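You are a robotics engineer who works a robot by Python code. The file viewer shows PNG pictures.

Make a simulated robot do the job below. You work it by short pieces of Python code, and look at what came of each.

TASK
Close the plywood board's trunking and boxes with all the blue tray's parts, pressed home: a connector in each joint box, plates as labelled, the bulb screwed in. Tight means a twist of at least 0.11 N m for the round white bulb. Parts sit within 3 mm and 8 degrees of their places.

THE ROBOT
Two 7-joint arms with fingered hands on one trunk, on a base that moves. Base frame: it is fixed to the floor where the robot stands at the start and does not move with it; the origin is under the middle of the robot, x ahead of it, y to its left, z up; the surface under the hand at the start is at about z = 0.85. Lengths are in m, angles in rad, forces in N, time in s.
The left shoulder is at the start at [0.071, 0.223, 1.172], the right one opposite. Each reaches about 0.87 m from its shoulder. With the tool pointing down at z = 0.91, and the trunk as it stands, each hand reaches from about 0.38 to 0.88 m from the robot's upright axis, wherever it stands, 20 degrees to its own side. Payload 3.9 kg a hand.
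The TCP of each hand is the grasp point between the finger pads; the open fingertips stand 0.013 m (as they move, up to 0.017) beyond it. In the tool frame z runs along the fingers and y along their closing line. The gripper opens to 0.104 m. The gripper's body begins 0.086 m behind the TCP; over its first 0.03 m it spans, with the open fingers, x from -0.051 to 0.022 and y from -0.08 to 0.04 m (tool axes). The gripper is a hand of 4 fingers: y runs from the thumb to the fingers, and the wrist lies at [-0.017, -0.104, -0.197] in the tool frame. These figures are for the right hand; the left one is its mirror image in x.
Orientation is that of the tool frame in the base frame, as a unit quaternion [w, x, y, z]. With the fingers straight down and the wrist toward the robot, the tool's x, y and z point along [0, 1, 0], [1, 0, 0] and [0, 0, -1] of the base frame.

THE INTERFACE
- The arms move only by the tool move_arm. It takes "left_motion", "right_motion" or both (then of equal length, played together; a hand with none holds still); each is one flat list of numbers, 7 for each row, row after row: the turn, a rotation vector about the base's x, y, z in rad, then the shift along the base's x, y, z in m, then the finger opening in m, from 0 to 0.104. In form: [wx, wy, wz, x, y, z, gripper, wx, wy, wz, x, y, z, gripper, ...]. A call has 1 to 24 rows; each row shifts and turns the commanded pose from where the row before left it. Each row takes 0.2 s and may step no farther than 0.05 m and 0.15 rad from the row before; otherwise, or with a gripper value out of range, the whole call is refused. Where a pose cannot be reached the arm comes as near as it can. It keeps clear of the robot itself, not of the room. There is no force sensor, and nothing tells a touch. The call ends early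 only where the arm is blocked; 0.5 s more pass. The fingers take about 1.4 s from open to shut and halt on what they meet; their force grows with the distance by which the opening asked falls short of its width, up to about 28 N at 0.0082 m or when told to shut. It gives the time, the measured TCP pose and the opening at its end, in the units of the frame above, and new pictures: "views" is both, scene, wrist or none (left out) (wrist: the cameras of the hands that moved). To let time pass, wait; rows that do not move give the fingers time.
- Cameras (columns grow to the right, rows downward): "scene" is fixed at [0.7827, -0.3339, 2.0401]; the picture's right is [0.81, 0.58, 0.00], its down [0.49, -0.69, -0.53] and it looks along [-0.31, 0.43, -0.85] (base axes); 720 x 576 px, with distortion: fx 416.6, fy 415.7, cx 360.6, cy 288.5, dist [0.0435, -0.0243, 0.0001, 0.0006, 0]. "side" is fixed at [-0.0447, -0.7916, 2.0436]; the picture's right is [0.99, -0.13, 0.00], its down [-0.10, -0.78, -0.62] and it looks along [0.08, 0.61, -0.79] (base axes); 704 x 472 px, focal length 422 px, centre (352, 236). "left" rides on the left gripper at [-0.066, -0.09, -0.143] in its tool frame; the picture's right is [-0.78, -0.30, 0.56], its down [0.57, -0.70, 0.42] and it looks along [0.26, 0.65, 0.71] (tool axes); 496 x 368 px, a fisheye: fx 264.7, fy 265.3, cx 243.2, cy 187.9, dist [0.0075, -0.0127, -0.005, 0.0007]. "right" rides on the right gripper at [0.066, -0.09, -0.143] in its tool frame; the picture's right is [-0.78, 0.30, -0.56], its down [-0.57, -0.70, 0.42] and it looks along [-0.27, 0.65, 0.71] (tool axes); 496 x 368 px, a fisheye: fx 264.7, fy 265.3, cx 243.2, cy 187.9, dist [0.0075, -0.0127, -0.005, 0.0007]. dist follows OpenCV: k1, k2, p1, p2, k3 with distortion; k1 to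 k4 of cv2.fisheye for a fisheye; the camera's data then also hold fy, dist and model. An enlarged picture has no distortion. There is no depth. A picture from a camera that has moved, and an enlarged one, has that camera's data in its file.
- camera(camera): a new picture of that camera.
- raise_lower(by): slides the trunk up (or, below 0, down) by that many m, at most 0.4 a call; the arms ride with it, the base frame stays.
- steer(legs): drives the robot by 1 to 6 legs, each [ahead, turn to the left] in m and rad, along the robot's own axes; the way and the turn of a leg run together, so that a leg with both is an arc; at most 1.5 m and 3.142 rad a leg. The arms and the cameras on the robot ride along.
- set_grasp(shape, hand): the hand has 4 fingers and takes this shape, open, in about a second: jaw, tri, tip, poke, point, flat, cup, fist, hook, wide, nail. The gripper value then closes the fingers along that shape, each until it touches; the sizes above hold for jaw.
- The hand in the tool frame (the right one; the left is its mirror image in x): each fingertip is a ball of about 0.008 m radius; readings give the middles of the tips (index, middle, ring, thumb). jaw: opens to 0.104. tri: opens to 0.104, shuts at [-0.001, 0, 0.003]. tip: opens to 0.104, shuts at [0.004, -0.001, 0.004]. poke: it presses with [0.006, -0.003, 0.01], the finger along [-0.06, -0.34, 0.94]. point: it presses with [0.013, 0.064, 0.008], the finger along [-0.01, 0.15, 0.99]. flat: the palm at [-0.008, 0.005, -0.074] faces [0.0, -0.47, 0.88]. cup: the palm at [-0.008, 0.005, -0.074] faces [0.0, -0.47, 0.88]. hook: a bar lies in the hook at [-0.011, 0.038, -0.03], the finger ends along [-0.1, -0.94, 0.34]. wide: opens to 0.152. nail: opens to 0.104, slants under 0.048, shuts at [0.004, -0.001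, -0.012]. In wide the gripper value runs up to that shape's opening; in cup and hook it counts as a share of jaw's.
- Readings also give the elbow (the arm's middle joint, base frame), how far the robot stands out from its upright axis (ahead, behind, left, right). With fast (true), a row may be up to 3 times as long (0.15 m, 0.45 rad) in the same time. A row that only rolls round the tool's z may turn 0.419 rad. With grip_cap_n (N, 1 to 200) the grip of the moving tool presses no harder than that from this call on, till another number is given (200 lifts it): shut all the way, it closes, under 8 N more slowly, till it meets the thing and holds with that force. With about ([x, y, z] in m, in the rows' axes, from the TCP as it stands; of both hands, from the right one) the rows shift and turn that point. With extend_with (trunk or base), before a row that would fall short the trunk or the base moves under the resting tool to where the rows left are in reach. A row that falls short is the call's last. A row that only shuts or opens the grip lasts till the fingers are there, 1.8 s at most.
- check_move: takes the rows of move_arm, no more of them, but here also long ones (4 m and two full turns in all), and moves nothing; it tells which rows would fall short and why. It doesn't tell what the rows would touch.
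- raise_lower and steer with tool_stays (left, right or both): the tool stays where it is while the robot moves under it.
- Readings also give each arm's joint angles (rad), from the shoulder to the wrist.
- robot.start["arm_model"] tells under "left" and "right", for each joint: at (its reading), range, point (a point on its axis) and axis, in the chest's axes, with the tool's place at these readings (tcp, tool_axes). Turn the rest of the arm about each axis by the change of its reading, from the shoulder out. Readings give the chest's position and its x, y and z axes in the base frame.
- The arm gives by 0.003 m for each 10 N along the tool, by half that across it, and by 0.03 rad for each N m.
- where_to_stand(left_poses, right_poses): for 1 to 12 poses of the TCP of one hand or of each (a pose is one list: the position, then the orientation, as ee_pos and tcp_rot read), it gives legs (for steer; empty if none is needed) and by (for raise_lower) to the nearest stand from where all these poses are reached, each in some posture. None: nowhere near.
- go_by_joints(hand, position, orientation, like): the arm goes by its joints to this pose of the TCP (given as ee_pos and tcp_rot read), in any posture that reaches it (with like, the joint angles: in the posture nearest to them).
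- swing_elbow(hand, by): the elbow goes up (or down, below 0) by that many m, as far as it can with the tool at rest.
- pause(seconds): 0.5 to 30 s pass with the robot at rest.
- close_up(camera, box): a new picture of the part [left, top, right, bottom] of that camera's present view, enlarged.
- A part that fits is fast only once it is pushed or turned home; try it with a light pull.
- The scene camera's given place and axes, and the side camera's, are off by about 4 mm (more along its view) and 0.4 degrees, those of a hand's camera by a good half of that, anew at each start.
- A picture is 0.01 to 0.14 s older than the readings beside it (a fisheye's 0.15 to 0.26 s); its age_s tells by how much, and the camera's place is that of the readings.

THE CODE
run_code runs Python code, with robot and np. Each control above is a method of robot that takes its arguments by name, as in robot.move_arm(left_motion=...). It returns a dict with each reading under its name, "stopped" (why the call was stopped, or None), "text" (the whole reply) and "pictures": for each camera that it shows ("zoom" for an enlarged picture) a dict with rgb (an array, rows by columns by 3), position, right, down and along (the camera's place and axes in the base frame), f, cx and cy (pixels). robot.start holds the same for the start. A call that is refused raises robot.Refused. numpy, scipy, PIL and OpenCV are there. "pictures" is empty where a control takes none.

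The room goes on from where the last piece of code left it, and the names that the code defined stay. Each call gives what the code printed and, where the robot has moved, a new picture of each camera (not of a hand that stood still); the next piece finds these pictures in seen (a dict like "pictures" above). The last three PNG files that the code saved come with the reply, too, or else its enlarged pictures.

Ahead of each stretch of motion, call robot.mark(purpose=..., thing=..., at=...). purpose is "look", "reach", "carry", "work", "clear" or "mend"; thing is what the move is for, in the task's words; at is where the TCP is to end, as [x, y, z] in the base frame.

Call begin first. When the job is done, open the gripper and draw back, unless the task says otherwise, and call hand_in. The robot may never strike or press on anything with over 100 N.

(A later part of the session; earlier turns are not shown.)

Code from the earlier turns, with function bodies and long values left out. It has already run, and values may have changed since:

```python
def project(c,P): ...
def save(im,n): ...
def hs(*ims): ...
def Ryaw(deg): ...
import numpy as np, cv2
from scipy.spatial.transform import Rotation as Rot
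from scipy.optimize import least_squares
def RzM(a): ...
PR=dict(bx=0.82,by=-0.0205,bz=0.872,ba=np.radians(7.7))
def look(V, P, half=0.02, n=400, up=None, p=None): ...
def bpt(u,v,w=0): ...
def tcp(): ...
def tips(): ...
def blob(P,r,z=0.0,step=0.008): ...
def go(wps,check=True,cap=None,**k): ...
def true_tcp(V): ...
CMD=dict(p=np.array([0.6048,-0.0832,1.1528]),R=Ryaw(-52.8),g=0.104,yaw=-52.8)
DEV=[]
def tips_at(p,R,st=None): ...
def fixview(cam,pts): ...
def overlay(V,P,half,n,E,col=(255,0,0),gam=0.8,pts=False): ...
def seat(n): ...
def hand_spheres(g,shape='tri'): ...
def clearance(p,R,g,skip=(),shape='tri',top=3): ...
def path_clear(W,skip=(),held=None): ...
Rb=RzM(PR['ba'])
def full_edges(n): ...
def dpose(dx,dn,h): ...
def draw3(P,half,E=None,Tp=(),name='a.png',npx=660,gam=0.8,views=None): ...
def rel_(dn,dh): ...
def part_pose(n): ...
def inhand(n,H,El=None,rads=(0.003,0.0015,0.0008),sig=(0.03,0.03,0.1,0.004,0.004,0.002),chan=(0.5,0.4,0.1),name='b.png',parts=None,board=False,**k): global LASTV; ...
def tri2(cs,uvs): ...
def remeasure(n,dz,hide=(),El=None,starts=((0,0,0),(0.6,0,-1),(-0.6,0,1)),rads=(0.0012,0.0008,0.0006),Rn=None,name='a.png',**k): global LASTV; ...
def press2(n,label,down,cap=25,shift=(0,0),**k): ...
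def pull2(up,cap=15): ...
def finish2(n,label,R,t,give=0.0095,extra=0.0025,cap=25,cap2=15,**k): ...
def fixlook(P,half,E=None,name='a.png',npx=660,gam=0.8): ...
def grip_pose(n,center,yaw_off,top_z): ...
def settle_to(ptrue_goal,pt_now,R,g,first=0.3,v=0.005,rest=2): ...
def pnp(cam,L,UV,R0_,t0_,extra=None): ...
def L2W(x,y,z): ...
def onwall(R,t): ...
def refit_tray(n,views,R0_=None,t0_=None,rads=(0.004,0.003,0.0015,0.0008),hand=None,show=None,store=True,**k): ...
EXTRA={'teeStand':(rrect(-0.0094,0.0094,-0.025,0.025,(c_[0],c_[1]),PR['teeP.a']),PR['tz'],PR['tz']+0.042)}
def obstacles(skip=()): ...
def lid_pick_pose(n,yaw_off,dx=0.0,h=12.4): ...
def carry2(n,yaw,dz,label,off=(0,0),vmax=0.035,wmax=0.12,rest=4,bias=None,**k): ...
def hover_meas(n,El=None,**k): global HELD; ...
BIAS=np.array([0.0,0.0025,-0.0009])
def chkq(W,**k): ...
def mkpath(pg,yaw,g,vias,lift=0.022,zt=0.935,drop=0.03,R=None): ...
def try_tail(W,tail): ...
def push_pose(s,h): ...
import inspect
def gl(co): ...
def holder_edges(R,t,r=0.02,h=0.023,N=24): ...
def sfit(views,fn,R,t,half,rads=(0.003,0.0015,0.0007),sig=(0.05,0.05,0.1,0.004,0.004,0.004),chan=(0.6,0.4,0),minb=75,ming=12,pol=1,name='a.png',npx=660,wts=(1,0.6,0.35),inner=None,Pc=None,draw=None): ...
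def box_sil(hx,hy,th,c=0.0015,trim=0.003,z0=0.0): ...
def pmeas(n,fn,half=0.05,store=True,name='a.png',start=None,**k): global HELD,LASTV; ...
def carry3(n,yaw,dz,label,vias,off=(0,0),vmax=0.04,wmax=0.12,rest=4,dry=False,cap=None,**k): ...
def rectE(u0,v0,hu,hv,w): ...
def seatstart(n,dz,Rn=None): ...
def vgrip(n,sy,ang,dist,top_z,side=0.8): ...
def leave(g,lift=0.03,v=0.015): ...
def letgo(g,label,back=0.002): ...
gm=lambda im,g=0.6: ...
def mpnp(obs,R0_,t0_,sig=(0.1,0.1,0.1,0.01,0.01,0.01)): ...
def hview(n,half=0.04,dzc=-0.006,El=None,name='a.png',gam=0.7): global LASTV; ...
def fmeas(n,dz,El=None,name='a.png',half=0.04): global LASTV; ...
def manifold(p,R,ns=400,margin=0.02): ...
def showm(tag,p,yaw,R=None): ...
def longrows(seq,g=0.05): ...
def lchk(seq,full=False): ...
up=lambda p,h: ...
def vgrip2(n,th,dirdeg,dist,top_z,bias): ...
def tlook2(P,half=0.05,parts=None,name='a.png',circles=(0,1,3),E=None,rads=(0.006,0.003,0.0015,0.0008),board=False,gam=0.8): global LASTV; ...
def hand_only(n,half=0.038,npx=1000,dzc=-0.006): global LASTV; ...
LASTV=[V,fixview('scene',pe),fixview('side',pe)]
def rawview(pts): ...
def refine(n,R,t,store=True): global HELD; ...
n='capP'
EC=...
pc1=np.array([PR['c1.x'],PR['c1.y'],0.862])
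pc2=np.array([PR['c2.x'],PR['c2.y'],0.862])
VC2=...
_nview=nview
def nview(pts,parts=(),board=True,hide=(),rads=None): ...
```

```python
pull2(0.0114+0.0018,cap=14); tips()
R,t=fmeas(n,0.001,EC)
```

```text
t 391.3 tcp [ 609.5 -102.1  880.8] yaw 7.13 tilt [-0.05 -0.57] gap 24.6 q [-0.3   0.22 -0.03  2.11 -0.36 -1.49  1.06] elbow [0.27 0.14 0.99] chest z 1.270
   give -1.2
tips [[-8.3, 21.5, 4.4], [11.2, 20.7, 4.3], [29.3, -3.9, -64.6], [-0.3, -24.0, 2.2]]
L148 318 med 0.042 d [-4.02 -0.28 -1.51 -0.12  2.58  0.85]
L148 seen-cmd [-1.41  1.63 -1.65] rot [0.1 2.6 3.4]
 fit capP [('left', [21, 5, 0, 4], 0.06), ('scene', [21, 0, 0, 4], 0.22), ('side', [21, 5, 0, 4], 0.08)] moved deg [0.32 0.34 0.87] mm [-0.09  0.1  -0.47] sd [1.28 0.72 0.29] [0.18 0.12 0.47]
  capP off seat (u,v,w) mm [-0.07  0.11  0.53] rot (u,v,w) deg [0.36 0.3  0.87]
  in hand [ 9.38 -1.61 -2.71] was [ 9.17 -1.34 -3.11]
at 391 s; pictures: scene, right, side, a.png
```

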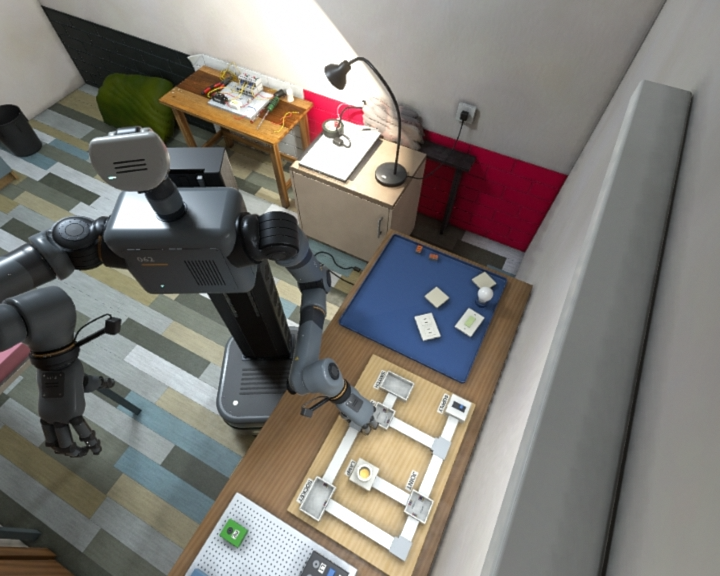

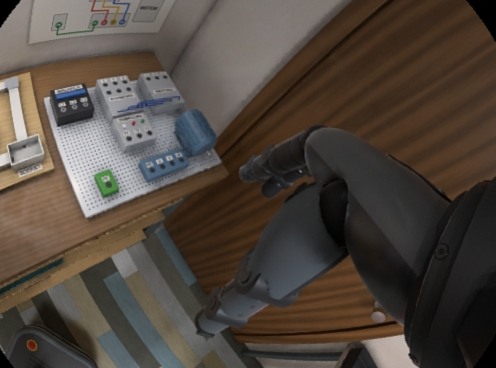

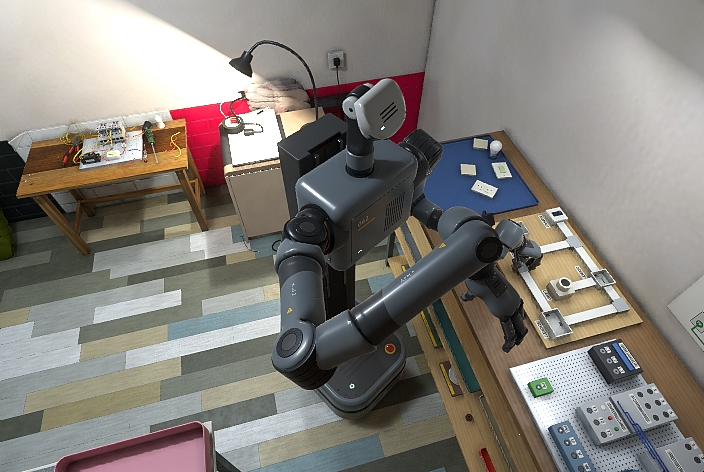

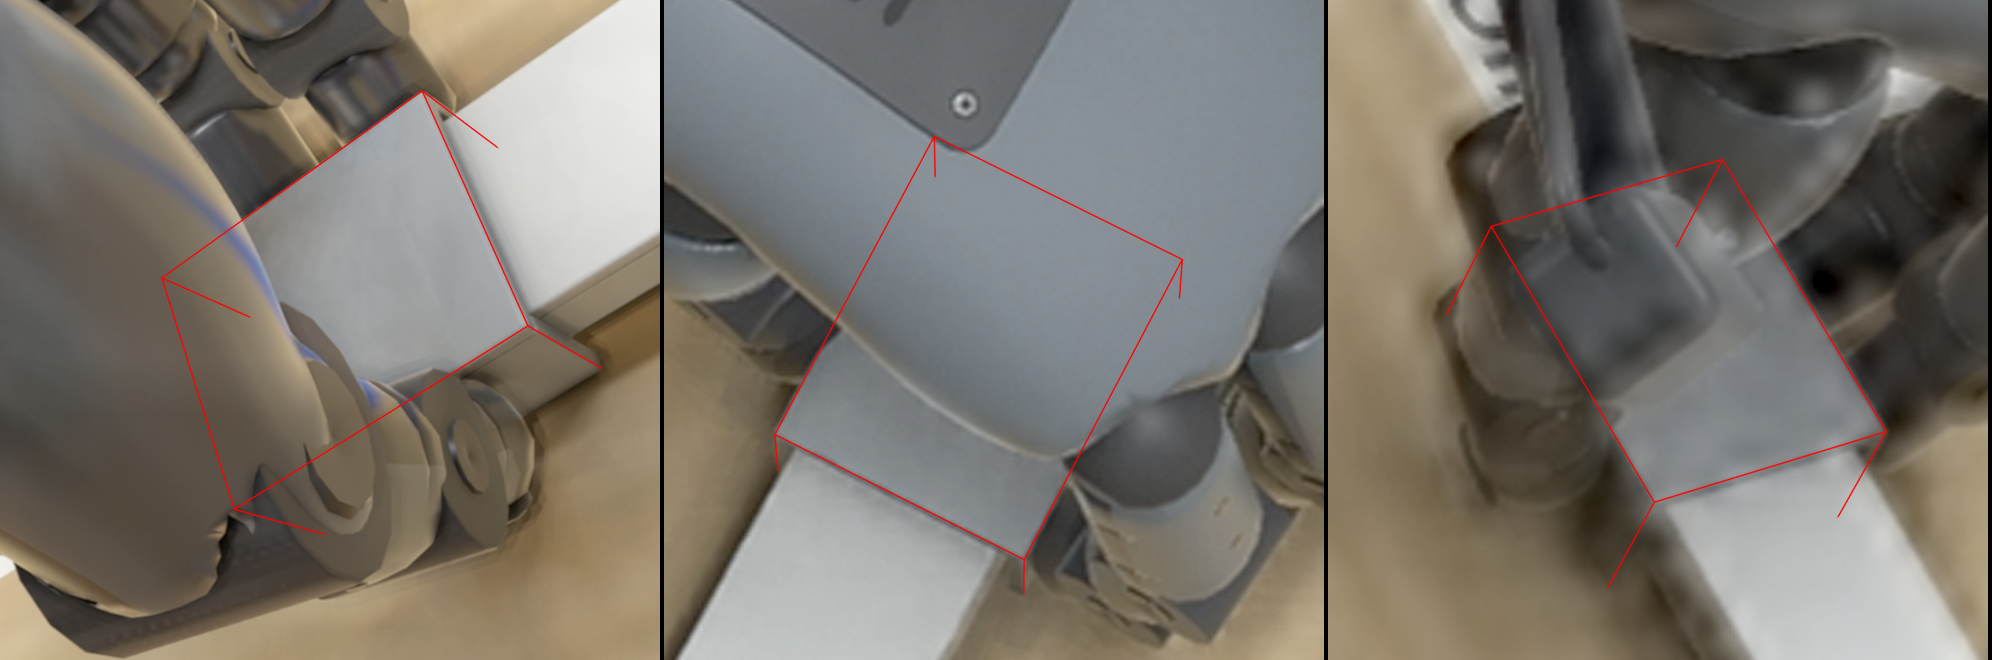

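```python
pJ2=bpt(0,PR['vJ'],0.008); pJ1=bpt(PR['uJ'],0,0.008)
Vj=fixview('scene',blob(pJ2,0.036))
Ej=rectE(0,PR['vJ'],0.0096,0.0155,0.005)
a=look(Vj,pJ2,0.033,800)[0]; b=overlay(Vj,pJ2,0.033,800,Ej,gam=0.8)
save(hs(gm(a,0.9),np.asarray(b)),'a.png')
ims=[]
for pcx in (pc1,pc2):
    Vq=fixview('scene',blob(pcx,0.028))
    ims.append(hs(gm(look(Vq,pcx,0.024,600)[0],0.8),gm(look(VC2,pcx,0.024,600)[0],0.8),gm(look(fixview('side',blob(pcx,0.028)),pcx,0.024,600)[0],0.8)))
save(np.vstack([np.asarray(i) for i in ims]),'b.png')
hsph=hand_spheres(0.014,'tri'); print(np.round(np.array(hsph)*1000,1).tolist() if not isinstance(hsph,tuple) else [np.round(np.array(x)*1000,1).tolist() for x in hsph])
print(seat('c1'),seat('c2'))
```

```text
[[-8.6, 14.7, 3.5, 8.0], [-8.6, 18.0, 0.2, 8.2], [-8.6, 21.4, -3.2, 8.5], [-8.6, 24.7, -6.5, 8.7], [-8.6, 24.7, -6.5, 8.7], [-8.6, 27.0, -14.8, 9.1], [-8.6, 29.4, -23.2, 9.6], [-8.6, 31.7, -31.5, 10.0], [-8.6, 31.7, -31.5, 10.0], [-8.6, 30.5, -42.7, 10.3], [-8.6, 29.2, -53.8, 10.7], [-8.6, 28.0, -65.0, 11.0], [11.0, 14.7, 3.5, 8.0], [11.0, 18.0, 0.2, 8.2], [11.0, 21.4, -3.2, 8.5], [11.0, 24.7, -6.5, 8.7], [11.0, 24.7, -6.5, 8.7], [11.0, 27.0, -14.8, 9.1], [11.0, 29.4, -23.2, 9.6], [11.0, 31.7, -31.5, 10.0], [11.0, 31.7, -31.5, 10.0], [11.0, 30.5, -42.7, 10.3], [11.0, 29.2, -53.8, 10.7], [11.0, 28.0, -65.0, 11.0], [0.3, -15.6, 2.8, 8.0], [0.3, -18.6, -3.9, 8.8], [0.3, -21.6, -10.5, 9.7], [0.3, -24.6, -17.2, 10.5], [0.3, -24.6, -17.2, 10.5], [0.2, -30.7, -29.1, 12.3], [0.1, -36.9, -41.1, 14.2], [0.0, -43.0, -53.0, 16.0], [30.0, -6.0, -55.0, 9.0], [31.0, 2.7, -51.7, 9.3], [32.0, 11.3, -48.3, 9.7], [33.0, 20.0, -45.0, 10.0]]
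(0, -0.1551086520100088, 0.014, 90, 180) (-0.17706146653801716, 0, 0.014, 90, 180)
at 391 s; pictures: a.png, b.png
```

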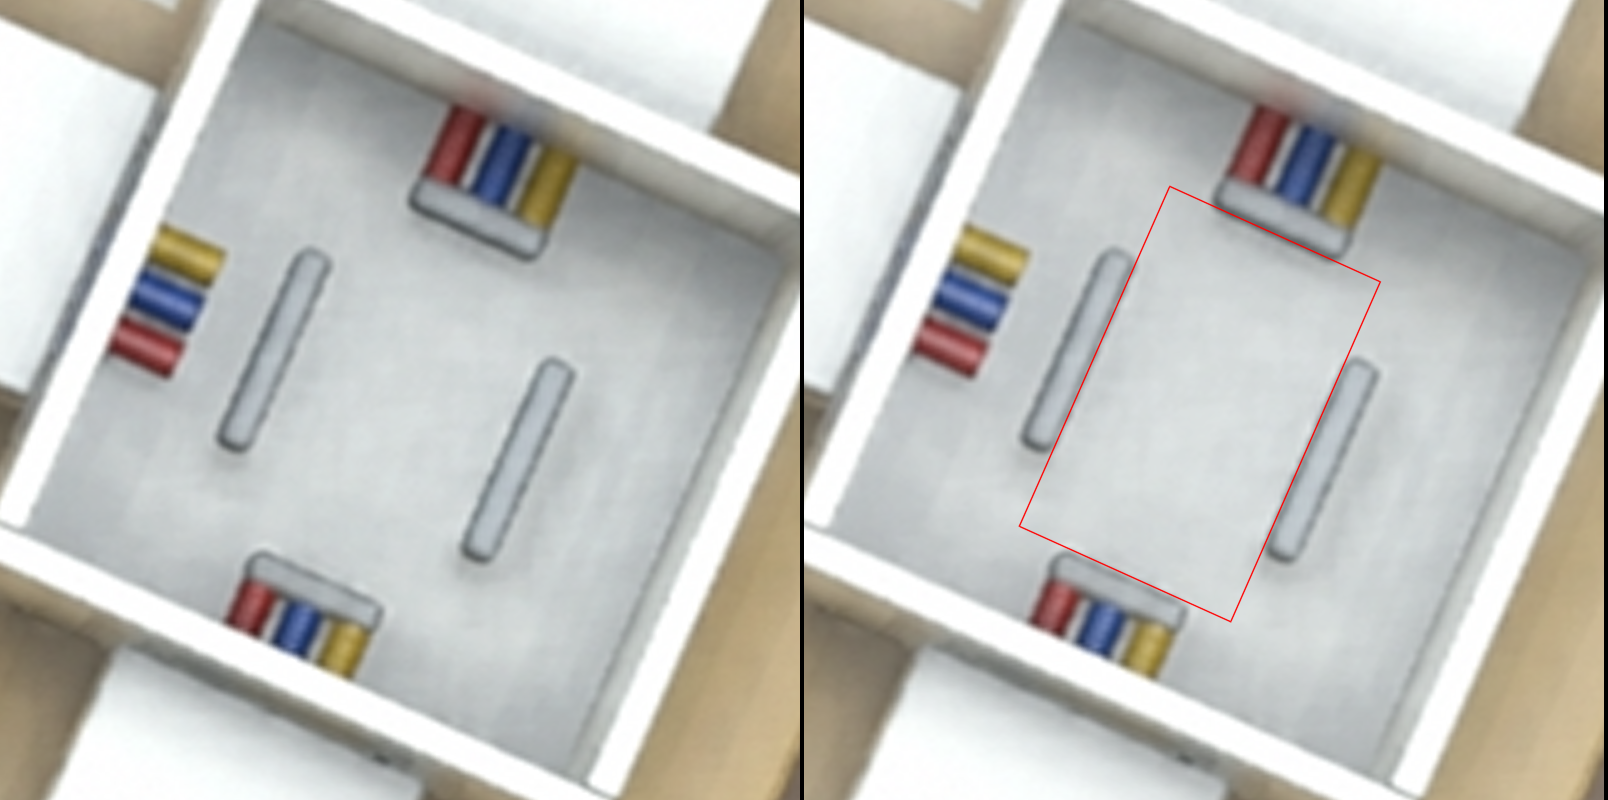

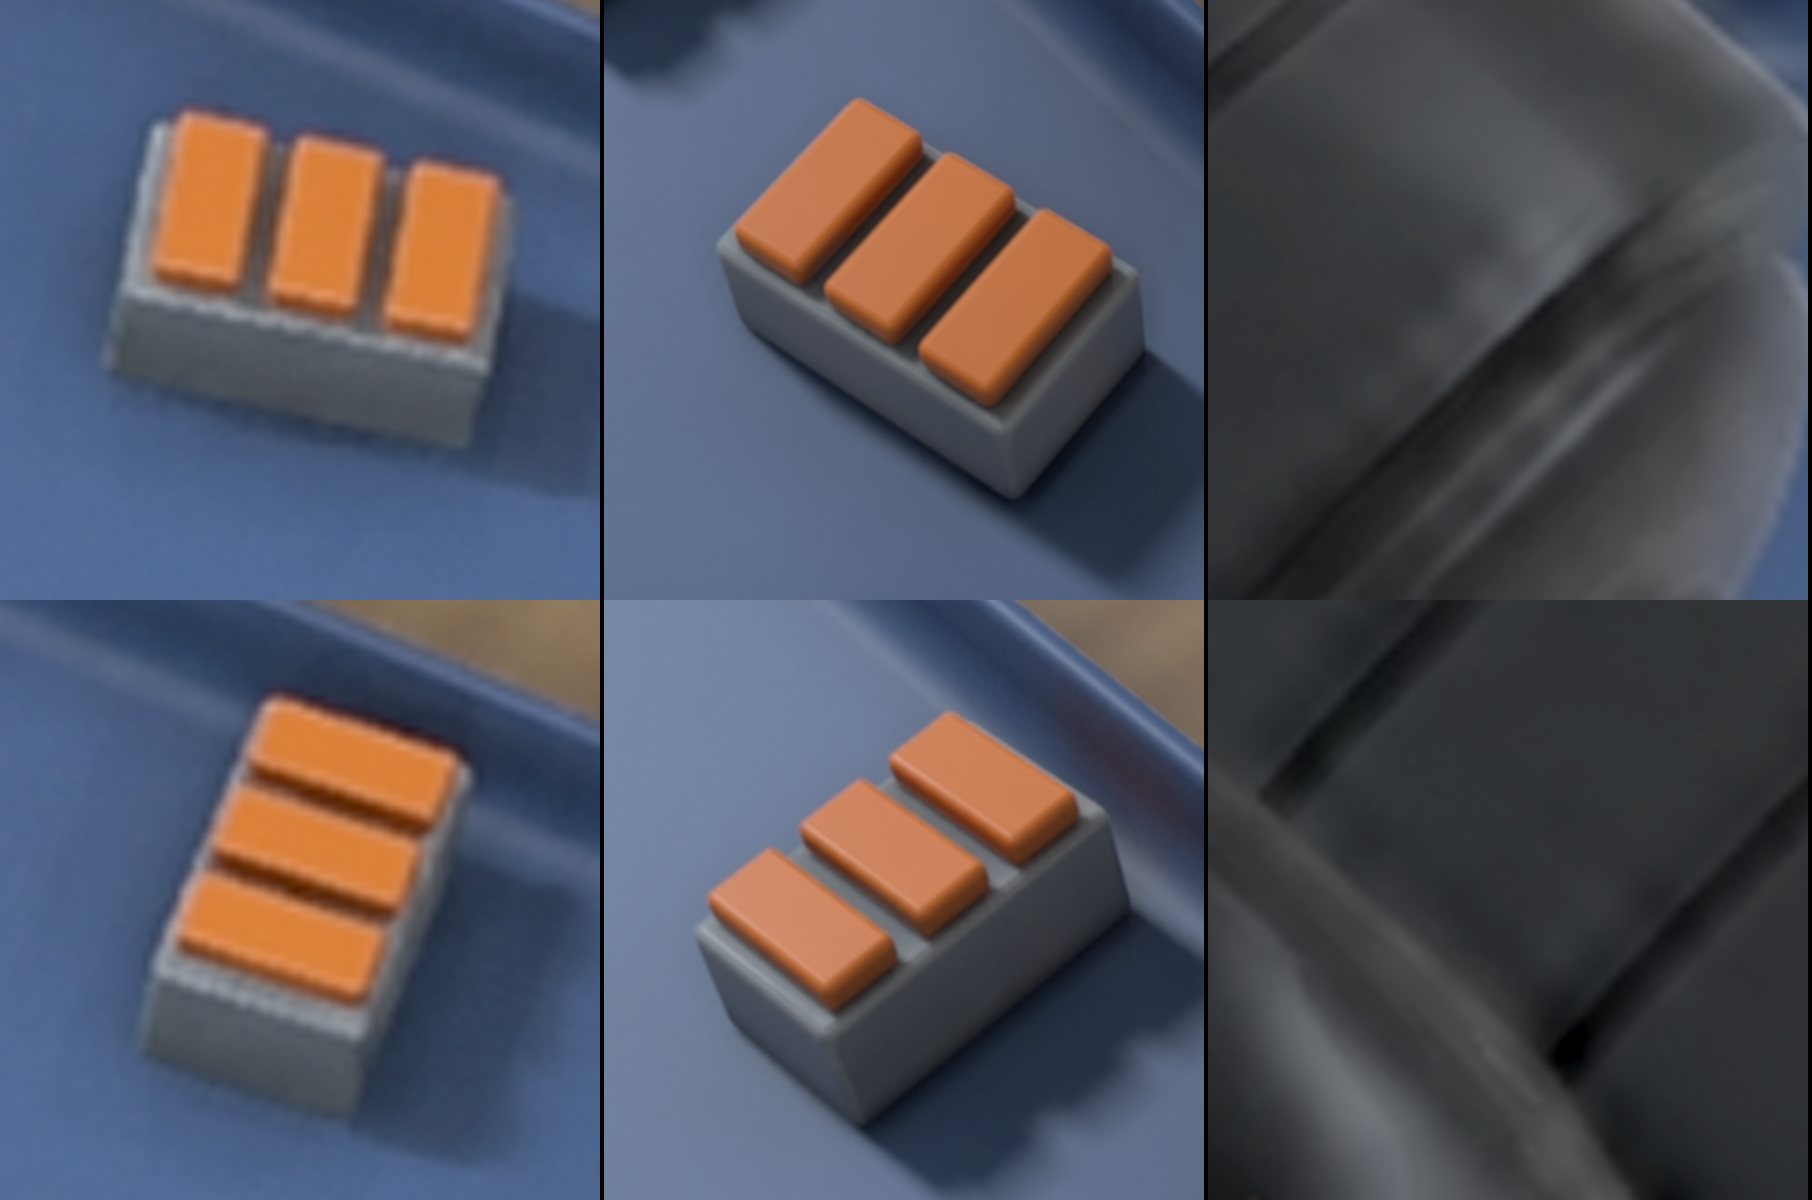

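```python
VS={}; camsC={}
for nm,pcx in (('c1',pc1),('c2',pc2)):
    VS[nm]=fixview('scene',blob(pcx,0.03)); camsC[nm]=(look(VS[nm],pcx,0.024,600)[1],look(VC2,pcx,0.024,600)[1])
OB={'c1':([((-1,-1,1),(122,291)),((1,-1,1),(489,372)),((1,1,1),(514,198)),((-1,1,1),(154,121)),((-1,-1,0),(106,370)),((1,-1,0),(466,448))],
          [((-1,-1,1),(114,245)),((1,-1,1),(401,434)),((1,1,1),(537,273)),((-1,-1,0),(142,327)),((1,-1,0),(412,501)),((1,1,0),(542,348))]),
    'c2':([((-1,1,1),(155,368)),((-1,-1,1),(361,436)),((1,-1,1),(472,168)),((-1,1,0),(141,452)),((-1,-1,0),(351,518))],
          [((-1,1,1),(93,334)),((-1,-1,1),(225,443)),((1,-1,1),(505,216)),((-1,1,0),(127,421)),((-1,-1,0),(258,528)),((1,-1,0),(527,307))])}
def fr(x):
    r=[]
    for i,nm in enumerate(('c1','c2')):
        for j in (0,1):
            Lm=np.array([q[0] for q in OB[nm][j]])*x[:3]*np.array([.5,.5,1]); P=Lm@RzM(x[5+3*i]).T+np.array([x[3+3*i],x[4+3*i],PR['tz']])
            if j==1: P=P+x[9:12]
            r.append((project(camsC[nm][j],P)-np.array([q[1] for q in OB[nm][j]])).ravel()*0.08)
    return np.concatenate(r+[x[9:12]*100])
s=least_squares(fr,[0.029,0.0175,0.012,PR['c1.x'],PR['c1.y'],PR['c1.a'],PR['c2.x'],PR['c2.y'],PR['c2.a'],0,0,0],x_scale=0.001); x=s.x
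print(np.round(x[:3]*1000,2),np.round(x[3:5]*1000,1),np.degrees(x[5]),np.round(x[6:8]*1000,1),np.degrees(x[8]),np.round(x[9:]*1000,2),np.round(s.fun.std(),2))
for i,nm in enumerate(('c1','c2')): PR[nm+'.x'],PR[nm+'.y'],PR[nm+'.a']=x[3+3*i:6+3*i]
def lever_sil(lx=0.0034,ly=0.0075,pitch=0.0092,h=0.002,c=0.0007):
    bs=box_sil(lx,ly,h+0.0007,c,trim=0.0012,z0=h)
    def fn(C):
        out=[]
        for k in (-1,0,1):
            o=np.array([k*pitch,0,0]); out+=[(a+o,b+o,nn) for a,b,nn in bs(C-o)]
        return out
    return fn
def body_edges(hx=0.01465,hy=0.00875,h=0.012):
    c=[np.array([a*hx,b*hy,0]) for a,b in ((1,1),(-1,1),(-1,-1),(1,-1))]; d=np.array([0,0,-h]); Z=np.zeros(3)
    return [(c[i],c[(i+1)%4],Z) for i in range(4)]+[(q,q+d,Z) for q in c]
OR=dict(chan=(1,0,-1),ming=12,inner=lambda c:c[0]-c[2]>35)
def cpose(nm): return RzM(PR[nm+'.a']),np.array([PR[nm+'.x'],PR[nm+'.y'],PR['tz']+0.012])
for nm,f_ in (('c1','a.png'),('c2','b.png')):
    R,t=sfit([VC2],lever_sil(),*cpose(nm),0.024,rads=(0.001,0.0006),sig=(0.001,0.001,0.05,0.002,0.002,0.0001),name=f_,draw=body_edges(),**OR)
```

```text
[29.39 17.4  10.9 ] [487.  528.2] 21.659797578877853 [426.9 527.8] 103.88564196439383 [ 0.4  -1.03  0.15] 0.17
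 sfit [[(0, 7, -0.15), (1, 10, -0.33), (2, 3, -0.06), (3, 2, -0.3), (4, 10, -0.47), (5, 10, -0.08), (6, 3, -0.14), (7, 3, -0.2), (8, 9, 0.15), (9, 10, 0.25), (10, 3, -0.23), (11, 3, -0.1)]] 
   moved deg [ 0.    0.01 -0.92] mm [-0.45 -0.74  0.03] sd [0.06 0.06 0.55] [0.1  0.11 0.11]
 sfit [[(0, 10, 0.11), (1, 10, 0.24), (2, 3, -0.37), (3, 3, -0.14), (4, 10, 0.02), (5, 10, 0.42), (6, 3, -0.43), (7, 3, -0.12), (8, 10, -0.07), (9, 10, -0.18), (10, 3, -0.46), (11, 3, -0.04)]] 
   moved deg [-0.    0.01 -0.74] mm [ 4.25 -1.81  4.53] sd [0.06 0.06 0.56] [1.09 0.31 1.13]
at 391 s; pictures: a.png, b.png
```

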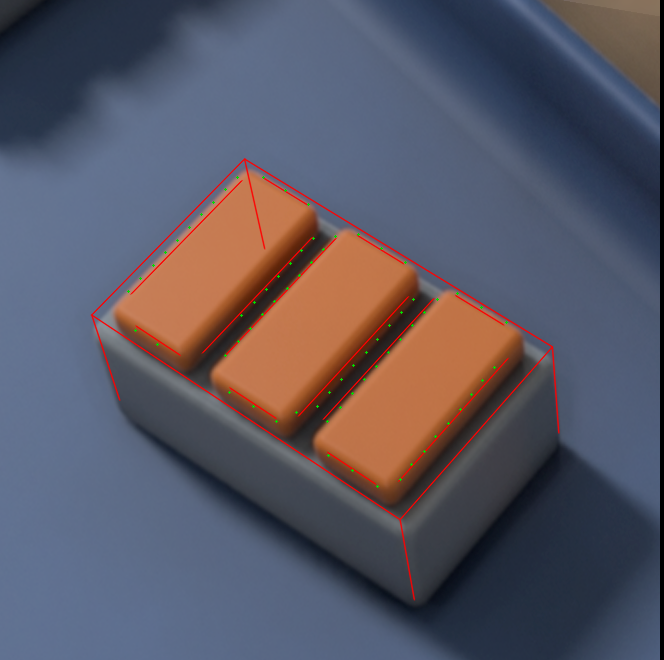

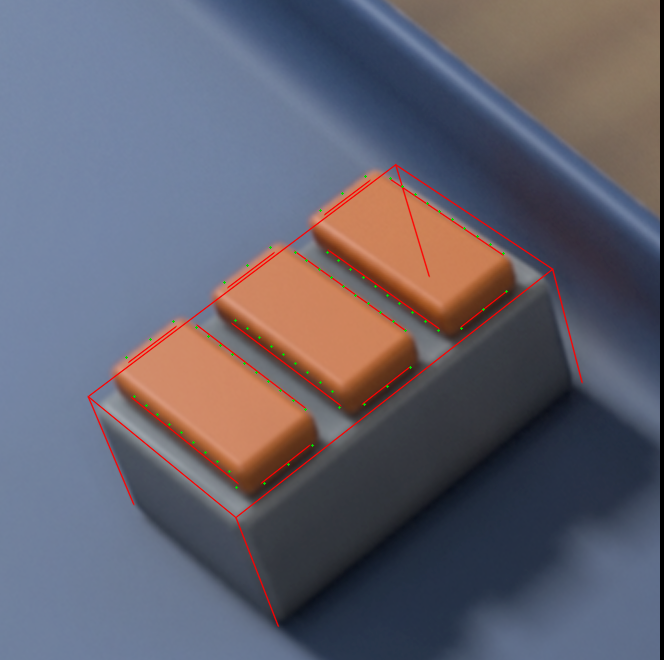

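```python
import cv2
from scipy.optimize import minimize
def chroma(im):
    im=np.asarray(im,float); return 200*(im[...,0]-im[...,2])/(im[...,0]+im[...,2]+20)
SPH=np.array([[np.cos(a)*np.cos(b),np.sin(a)*np.cos(b),np.sin(b)] for a in np.linspace(0,2*np.pi,12,endpoint=False) for b in np.linspace(-np.pi/2,np.pi/2,7)])
def lever_mask(cam,R,t,lx,ly,pitch,h,c,z0,npx):
    M=np.zeros((npx*2,npx*2),np.uint8)
    for k in (-1,0,1):
        P=np.concatenate([SPH*c+np.array([k*pitch+a*(lx-c),b*(ly-c),z]) for a in(-1,1) for b in(-1,1) for z in(h-c,z0+c)]); P[:,2]=np.maximum(P[:,2],0)
        U=project(cam,P@R.T+t); cv2.fillConvexPoly(M,cv2.convexHull(((U*2+0.5)*16).astype(np.int32)),255,cv2.LINE_AA,4)
    return cv2.resize(M,(npx,npx),interpolation=cv2.INTER_AREA)/255.
DATA=[]
for nm in ('c1','c2'):
    R,t=cpose(nm); im,cam=look(VC2,t,0.022,400); DATA.append((cam,R,t+np.array([0.0004,-0.001,-0.0006]),np.clip((chroma(im)-10)/50,0,1),im))
def cost(x):
    e=0
    for i,(cam,R,t,m,_) in enumerate(DATA):
        M=lever_mask(cam,RzM(x[8+3*i]/57.3)@R,t+np.array([x[6+3*i],x[7+3*i],0])/1000,*(x[:6]/1000),400); e+=np.abs(M-m).sum()
    return e
s=minimize(cost,[3.5,7.5,9.3,3,1,-0.5,0,0,0,0,0,0],method='Powell',options=dict(xtol=0.01,ftol=1e-3,maxfev=2500)); print(np.round(s.x,2),s.fun); x=s.x
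ims=[]
for i,(cam,R,t,m,im) in enumerate(DATA):
    Rr,tt=RzM(x[8+3*i]/57.3)@R,t+np.array([x[6+3*i],x[7+3*i],0])/1000
    M=lever_mask(cam,Rr,tt,*(x[:6]/1000),400); o=cv2.resize(gm(im,0.8),(800,800)); cs,_=cv2.findContours((cv2.resize(M,(800,800))>0.5).astype(np.uint8),cv2.RETR_LIST,cv2.CHAIN_APPROX_NONE); cv2.drawContours(o,cs,-1,(0,255,0),1)
    for a,b,_ in body_edges(h=0.0114):
        U=project(cam,np.array([a,b])@Rr.T+tt)*2+0.5; cv2.line(o,tuple(U[0].astype(int).tolist()),tuple(U[1].astype(int).tolist()),(255,0,0),1)
    ims.append(o)
save(hs(*ims),'a.png')
```

```text
[ 3.85  8.23  9.44  3.89  1.96 -0.4  -0.13 -0.11 -0.5  -0.22 -0.01 -0.54] 6484.2870384072285
at 391 s; pictures: a.png
```

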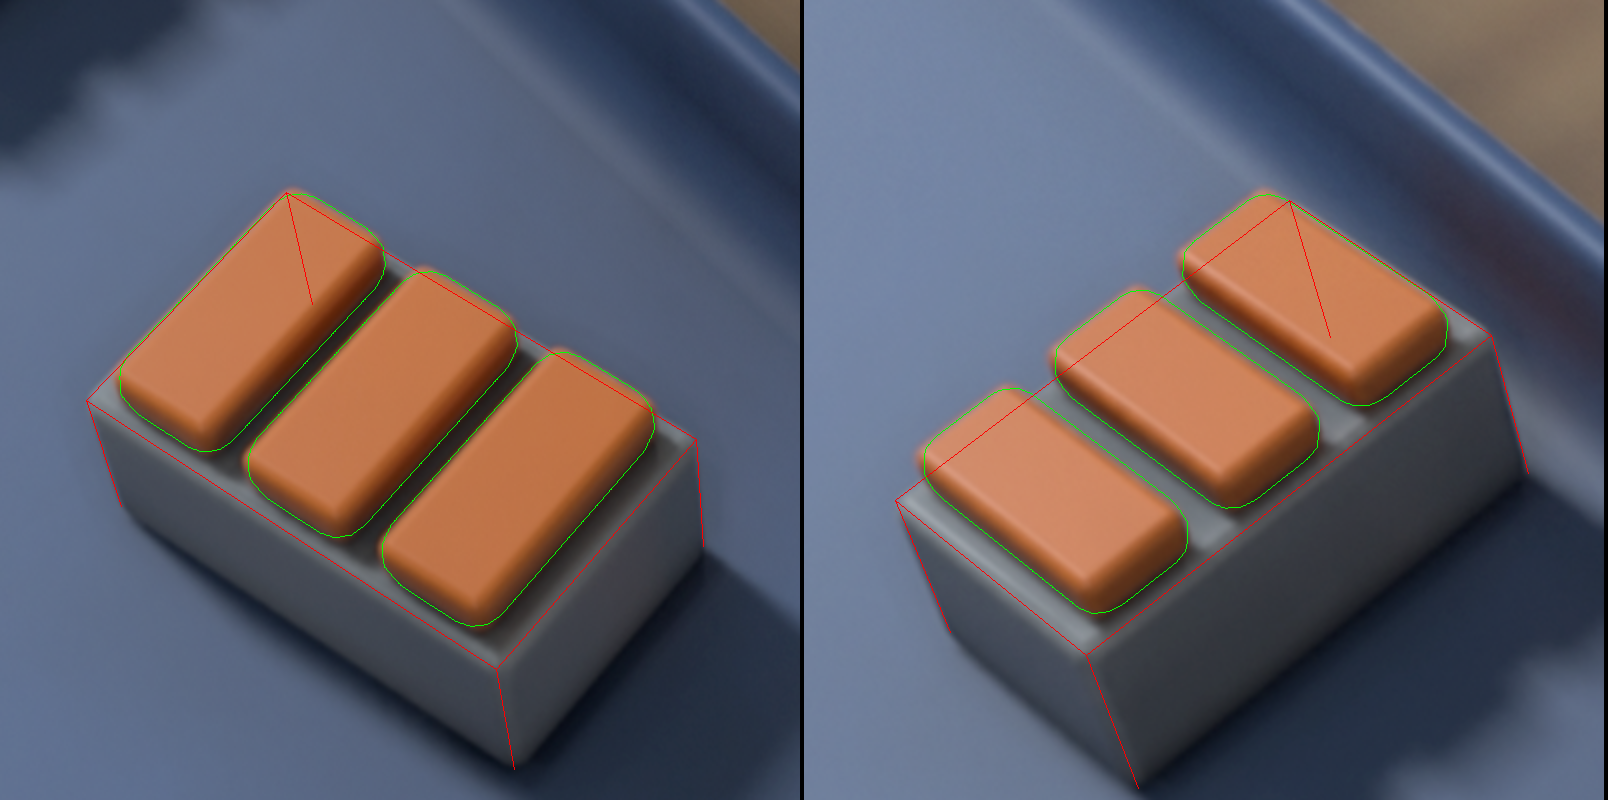

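```python
s=minimize(lambda y:cost(np.r_[y[:4],0.8,-0.3,y[4:]]),[3.4,7.7,9.44,3.2,-0.13,-0.11,-0.5,-0.22,0,-0.5],method='Powell',options=dict(xtol=0.01,ftol=1e-3,maxfev=2000)); print(np.round(s.x,2),s.fun); y=s.x
def lever_sil(lx,ly,pitch,h,c=0.0008):
    bs=box_sil(lx,ly,h+0.0003,c,trim=0.0013,z0=h)
    def fn(C):
        out=[]
        for k in (-1,0,1):
            o=np.array([k*pitch,0,0]); out+=[(a+o,b+o,nn) for a,b,nn in bs(C-o)]
        return out
    return fn
LEV=lever_sil(*(y[:4]/1000))
src=inspect.getsource(sfit)
src=src.replace("GR=[gaussian_filter(np.asarray(im,float)@np.array(chan),1.2) for im,_ in IM]","GR=[gaussian_filter(chan(im) if callable(chan) else np.asarray(im,float)@np.array(chan),1.2) for im,_ in IM]")
src=src.replace("return np.concatenate(r+[x/np.array(sig)])","r=np.concatenate(r); return np.r_[(np.sign(r)*np.sqrt(np.log1p(r**2)) if rad<=0.001 else np.sign(r)*np.sqrt(2*(np.sqrt(1+r**2)-1))),x/np.array(sig)]")
src=src.replace("loss='soft_l1' if rad>0.001 else 'cauchy',","").replace("/0.0012))","/step))").replace("draw=None):","draw=None,step=0.0012):").replace("gr=(v(P-2*n2)-v(P+2*n2))","gr=(v(P-dl*n2)-v(P+dl*n2))").replace("x=np.zeros(6)\n","x=np.zeros(6); dl=max(2,0.0002/pxm)\n")
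exec(src); SFIT_SRC=src
OR=dict(chan=chroma,ming=14,inner=lambda c:c[0]-c[2]>0.22*(c[0]+c[2]) and c[0]>1.3*c[1],step=0.0008)
CH=0.0114; BE=body_edges(h=CH)
def cpose(nm): return RzM(PR[nm+'.a']),np.array([PR[nm+'.x'],PR[nm+'.y'],PR['tz']+CH])
for nm,f_ in (('c1','a.png'),('c2','b.png')):
    R,t=sfit([VC2,VS[nm]],LEV,*cpose(nm),0.024,rads=(0.0015,0.001,0.0006),sig=(0.001,0.001,0.05,0.002,0.002,0.0001),name=f_,draw=BE,**OR)
    PR[nm+'.x'],PR[nm+'.y'],PR[nm+'.a']=t[0],t[1],np.arctan2(R[1,0],R[0,0]); print(np.round(t*1000,1),np.degrees(PR[nm+'.a']))
```

```text
[ 3.53  7.88  9.49  3.26 -0.25 -0.06 -0.38 -0.48  0.03 -0.44] 6052.9265517725
 sfit [[(0, 16, 0.0), (1, 16, 0.01), (2, 5, -0.01), (3, 5, -0.06), (4, 16, -0.11), (5, 16, -0.16), (6, 5, -0.02), (7, 5, -0.05), (8, 16, -0.14), (9, 16, -0.15), (10, 5, -0.03), (11, 5, -0.06)], [(0, 5, -0.42), (1, 16, 0.03), (2, 3, -0.32), (4, 4, -0.4), (5, 16, -0.28), (6, 2, -0.25), (8, 13, -0.37), (9, 16, -0.29), (10, 2, -0.3)]] 
   moved deg [ 0.    0.01 -0.42] mm [ 0.06 -1.1   0.06] sd [0.06 0.06 0.23] [0.05 0.04 0.08]
[487.  527.1 865.5] 21.236141668718066
 sfit [[(0, 16, 0.09), (1, 16, 0.07), (2, 5, -0.0), (3, 5, 0.03), (4, 16, 0.05), (5, 16, 0.13), (6, 5, -0.02), (7, 5, 0.03), (8, 16, 0.01), (9, 16, 0.11), (10, 5, -0.04), (11, 5, 0.04)], [(0, 15, 0.3), (2, 1, -0.31), (3, 5, -0.3), (4, 16, 0.3), (5, 6, 0.32), (6, 3, -0.34), (7, 5, -0.3), (8, 13, 0.26), (9, 3, 0.34), (10, 1, 0.39), (11, 5, -0.22)]] 
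   moved deg [ 0.01  0.   -0.53] mm [-0.2  -0.96 -0.05] sd [0.06 0.06 0.24] [0.09 0.03 0.08]
[426.7 526.8 865.4] 103.35319557676733
at 391 s; pictures: a.png, b.png
```

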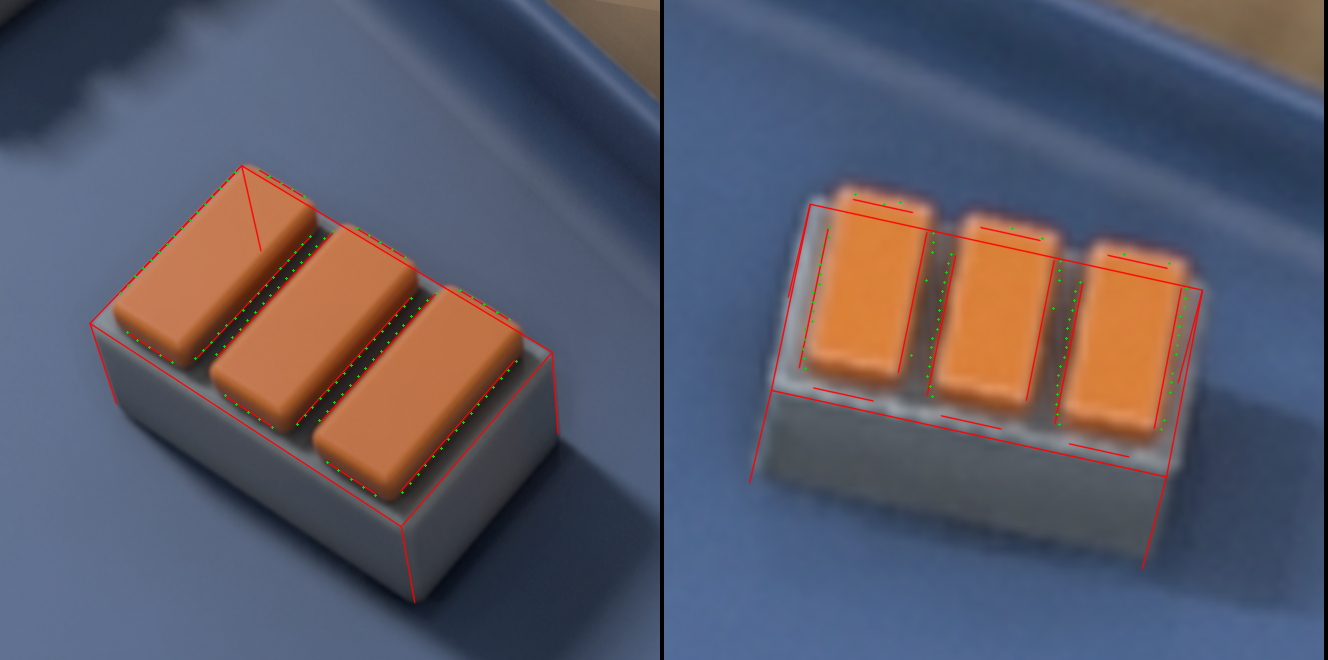

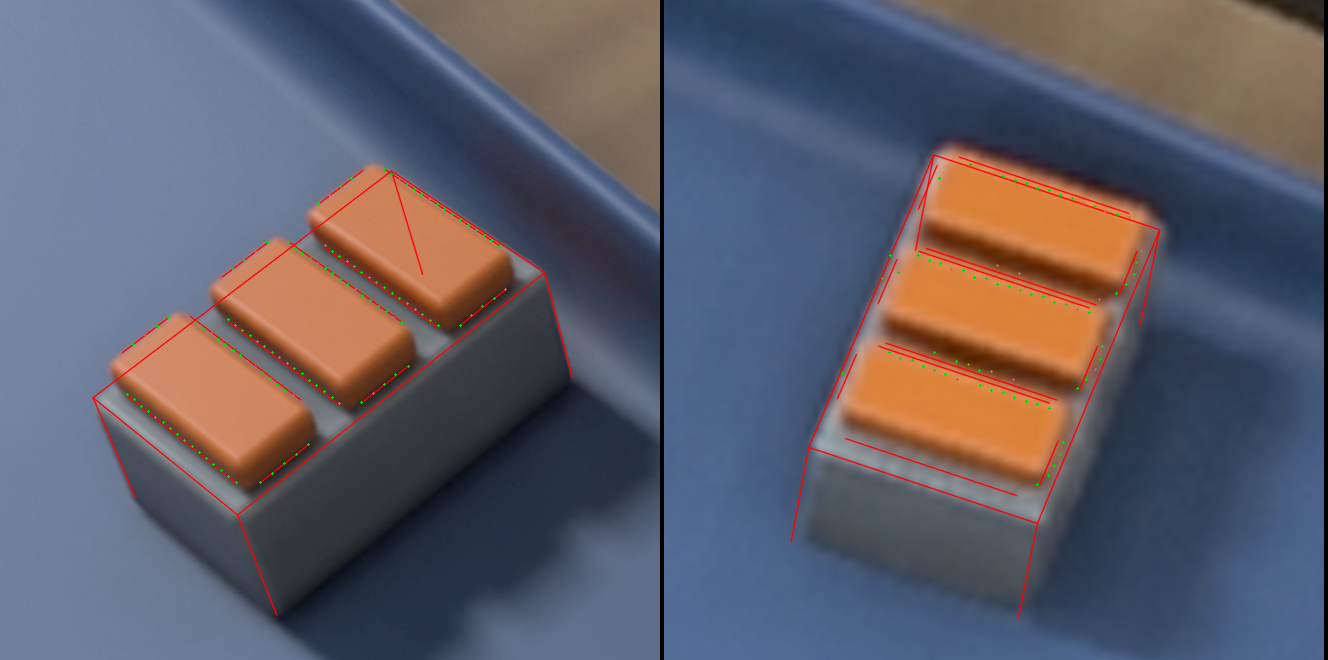

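```python
PR['c1.x'],PR['c1.y'],PR['c2.x'],PR['c2.y']=0.4870,0.5282,0.4269,0.5278
EXTRA['cap']=(np.array([bpt(PR['uS']+u,PR['vC']+v,0)[:2] for u,v in ((.017,.017),(-.017,.017),(-.017,-.025),(.017,-.025))]),0.8637,0.8826)
def cgrip(nm,yaw,top_z=2.0):
    R=Ryaw(yaw); return cpose(nm)[1]+R@np.array([-0.001,0.0007,-top_z/1000]),R,yaw
n='c2'; pg,Rg,yg=cgrip(n,np.degrees(PR['c2.a'])-90); print(pg,yg,clearance(pg,Rg,0.03,skip=(n,)))
letgo(0.042,'end cap',back=0.0015)
ph=pg+np.array([0,0,0.016])-BIAS
W=mkpath(ph,yg,0.030,[(630,60,8),(560,380,11)],lift=0.04,zt=0.94,drop=0.025); W[0]=W[0][:2]+(0.042,)+W[0][3:]
path_clear(W,skip=(n,)); ok=chkq(W); print(ok)
def clook(nm,half=0.028,name='a.png',start=None):
    """hand view by the arm's readings, connector fitted on the tray floor -> where the hand truly stands to it"""
    global LASTV
    R,t=cpose(nm); V=rawview(blob(t,0.035)); p,Rt=true_tcp(V); LASTV=[V]
    t0_=t-(tcp()-CMD['p']) if start is None else start
    R2,t2=sfit([V],LEV,R,t0_,half,rads=(0.002,0.0012,0.0006),sig=(0.002,0.002,0.03,0.003,0.003,0.0003),name=name,draw=BE,**OR)
    pt=p+t-t2; print('  seen-cmd',np.round((pt-CMD['p'])*1000,1),'yaw diff %.2f'%np.degrees(Rot.from_matrix(R2@R.T).as_rotvec()[2]))
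    return pt,Rt,R2
if ok[0]:
    robot.mark(purpose='reach',thing='connector',at=[float(x) for x in pg])
    go(W,check=False,rest=4)
    pt,Rt,R2=clook(n); print(np.round((pt-pg)*1000,1))
```

```text
[0.4278 0.527  0.8675] 13.353195576767334 [(-3.3, 'rim'), (4.2, 'c1'), (131.8, 'jl1')]
rows 22 2:cap 12 21 27 33 37 39 58 63 62 62 62 61 59 54 65 41 33 21 12 9:rim 9:rim
(True, '')
t 398.1 tcp [426.8 525.7 883.7] yaw 13.81 tilt [ 0.04 -0.32] gap 29.6 q [-0.94 -0.03  1.38  1.75  1.18 -1.04 -0.49] elbow [0.1  0.24 1.1 ] chest z 1.270
   read-cmd [-1.   1.2 -0.7] dyaw 0.45
 sfit [[(0, 16, -0.03), (1, 16, -0.05), (2, 5, -0.01), (3, 5, -0.04), (4, 16, -0.09), (5, 16, -0.03), (6, 5, -0.25), (7, 5, -0.06), (8, 14, 0.04), (9, 15, 0.01), (11, 5, 0.02)]] 
   moved deg [-0.   -0.01 -0.36] mm [ 0.33 -0.89  0.18] sd [0.11 0.11 0.25] [0.13 0.13 0.24]
  seen-cmd [-1.3  2.1 -0.9] yaw diff -0.36
[-1.3 -0.4 16. ]
at 398 s; pictures: scene, left, side, a.png
```

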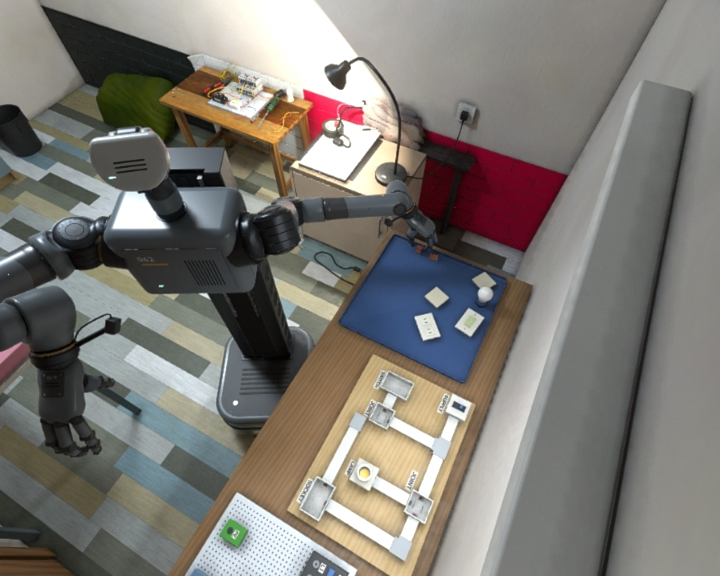

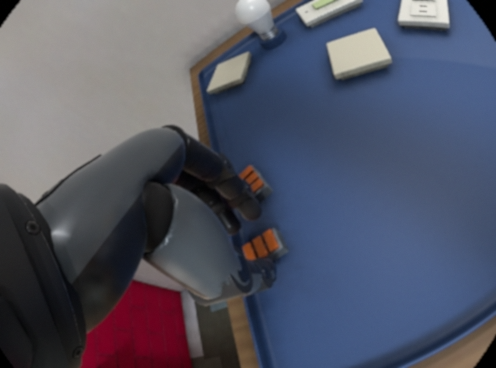

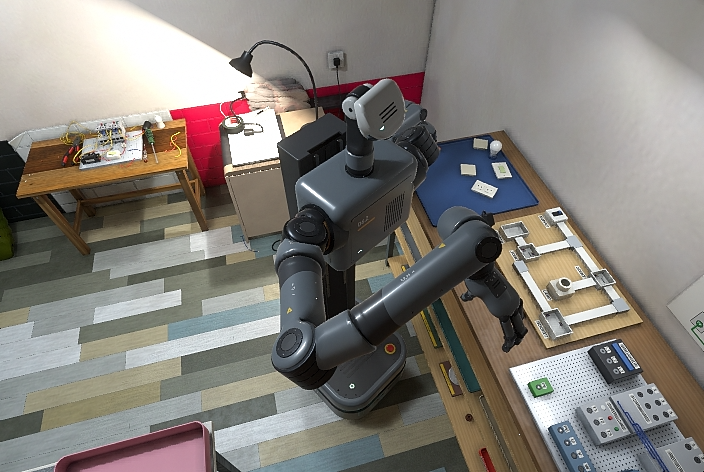

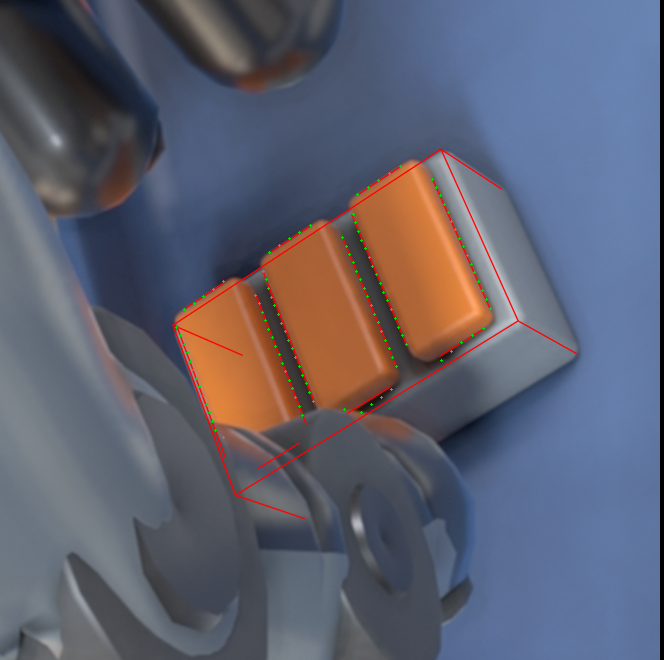

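```python
for dx in (0,-2,-3,-4):
    print(dx,[ (g_,clearance(pg+Rg@np.array([dx/1000,dy/1000,0]),Rg,g_,skip=(n,),top=1)[0][0]) for g_,dy in ((0.024,0),(0.024,-1),(0.016,0))])
Er=[]
for o in obstacles():
    if o[0]=='rim':
        P=np.array(o[1]); 
        for i in range(len(P)): Er.append((np.r_[P[i],o[3]],np.r_[P[(i+1)%len(P)],o[3]],np.zeros(3)))
Pq=np.array([0.445,0.54,0.866]); V=rawview(blob(Pq,0.04)); p_,R_=true_tcp(V)
draw3(Pq,0.04,Er,np.array(tips_at(pt,Rt))[[0,1,3]],views=[fixview('scene',blob(Pq,0.04)),V],npx=800)
```

```text
0 [(0.024, -3.1), (0.024, -3.0), (0.016, -2.7)]
-2 [(0.024, -1.2), (0.024, -1.1), (0.016, -0.8)]
-3 [(0.024, -0.2), (0.024, -0.1), (0.016, 0.2)]
-4 [(0.024, 0.8), (0.024, 0.9), (0.016, 1.2)]
at 398 s; pictures: a.png
```

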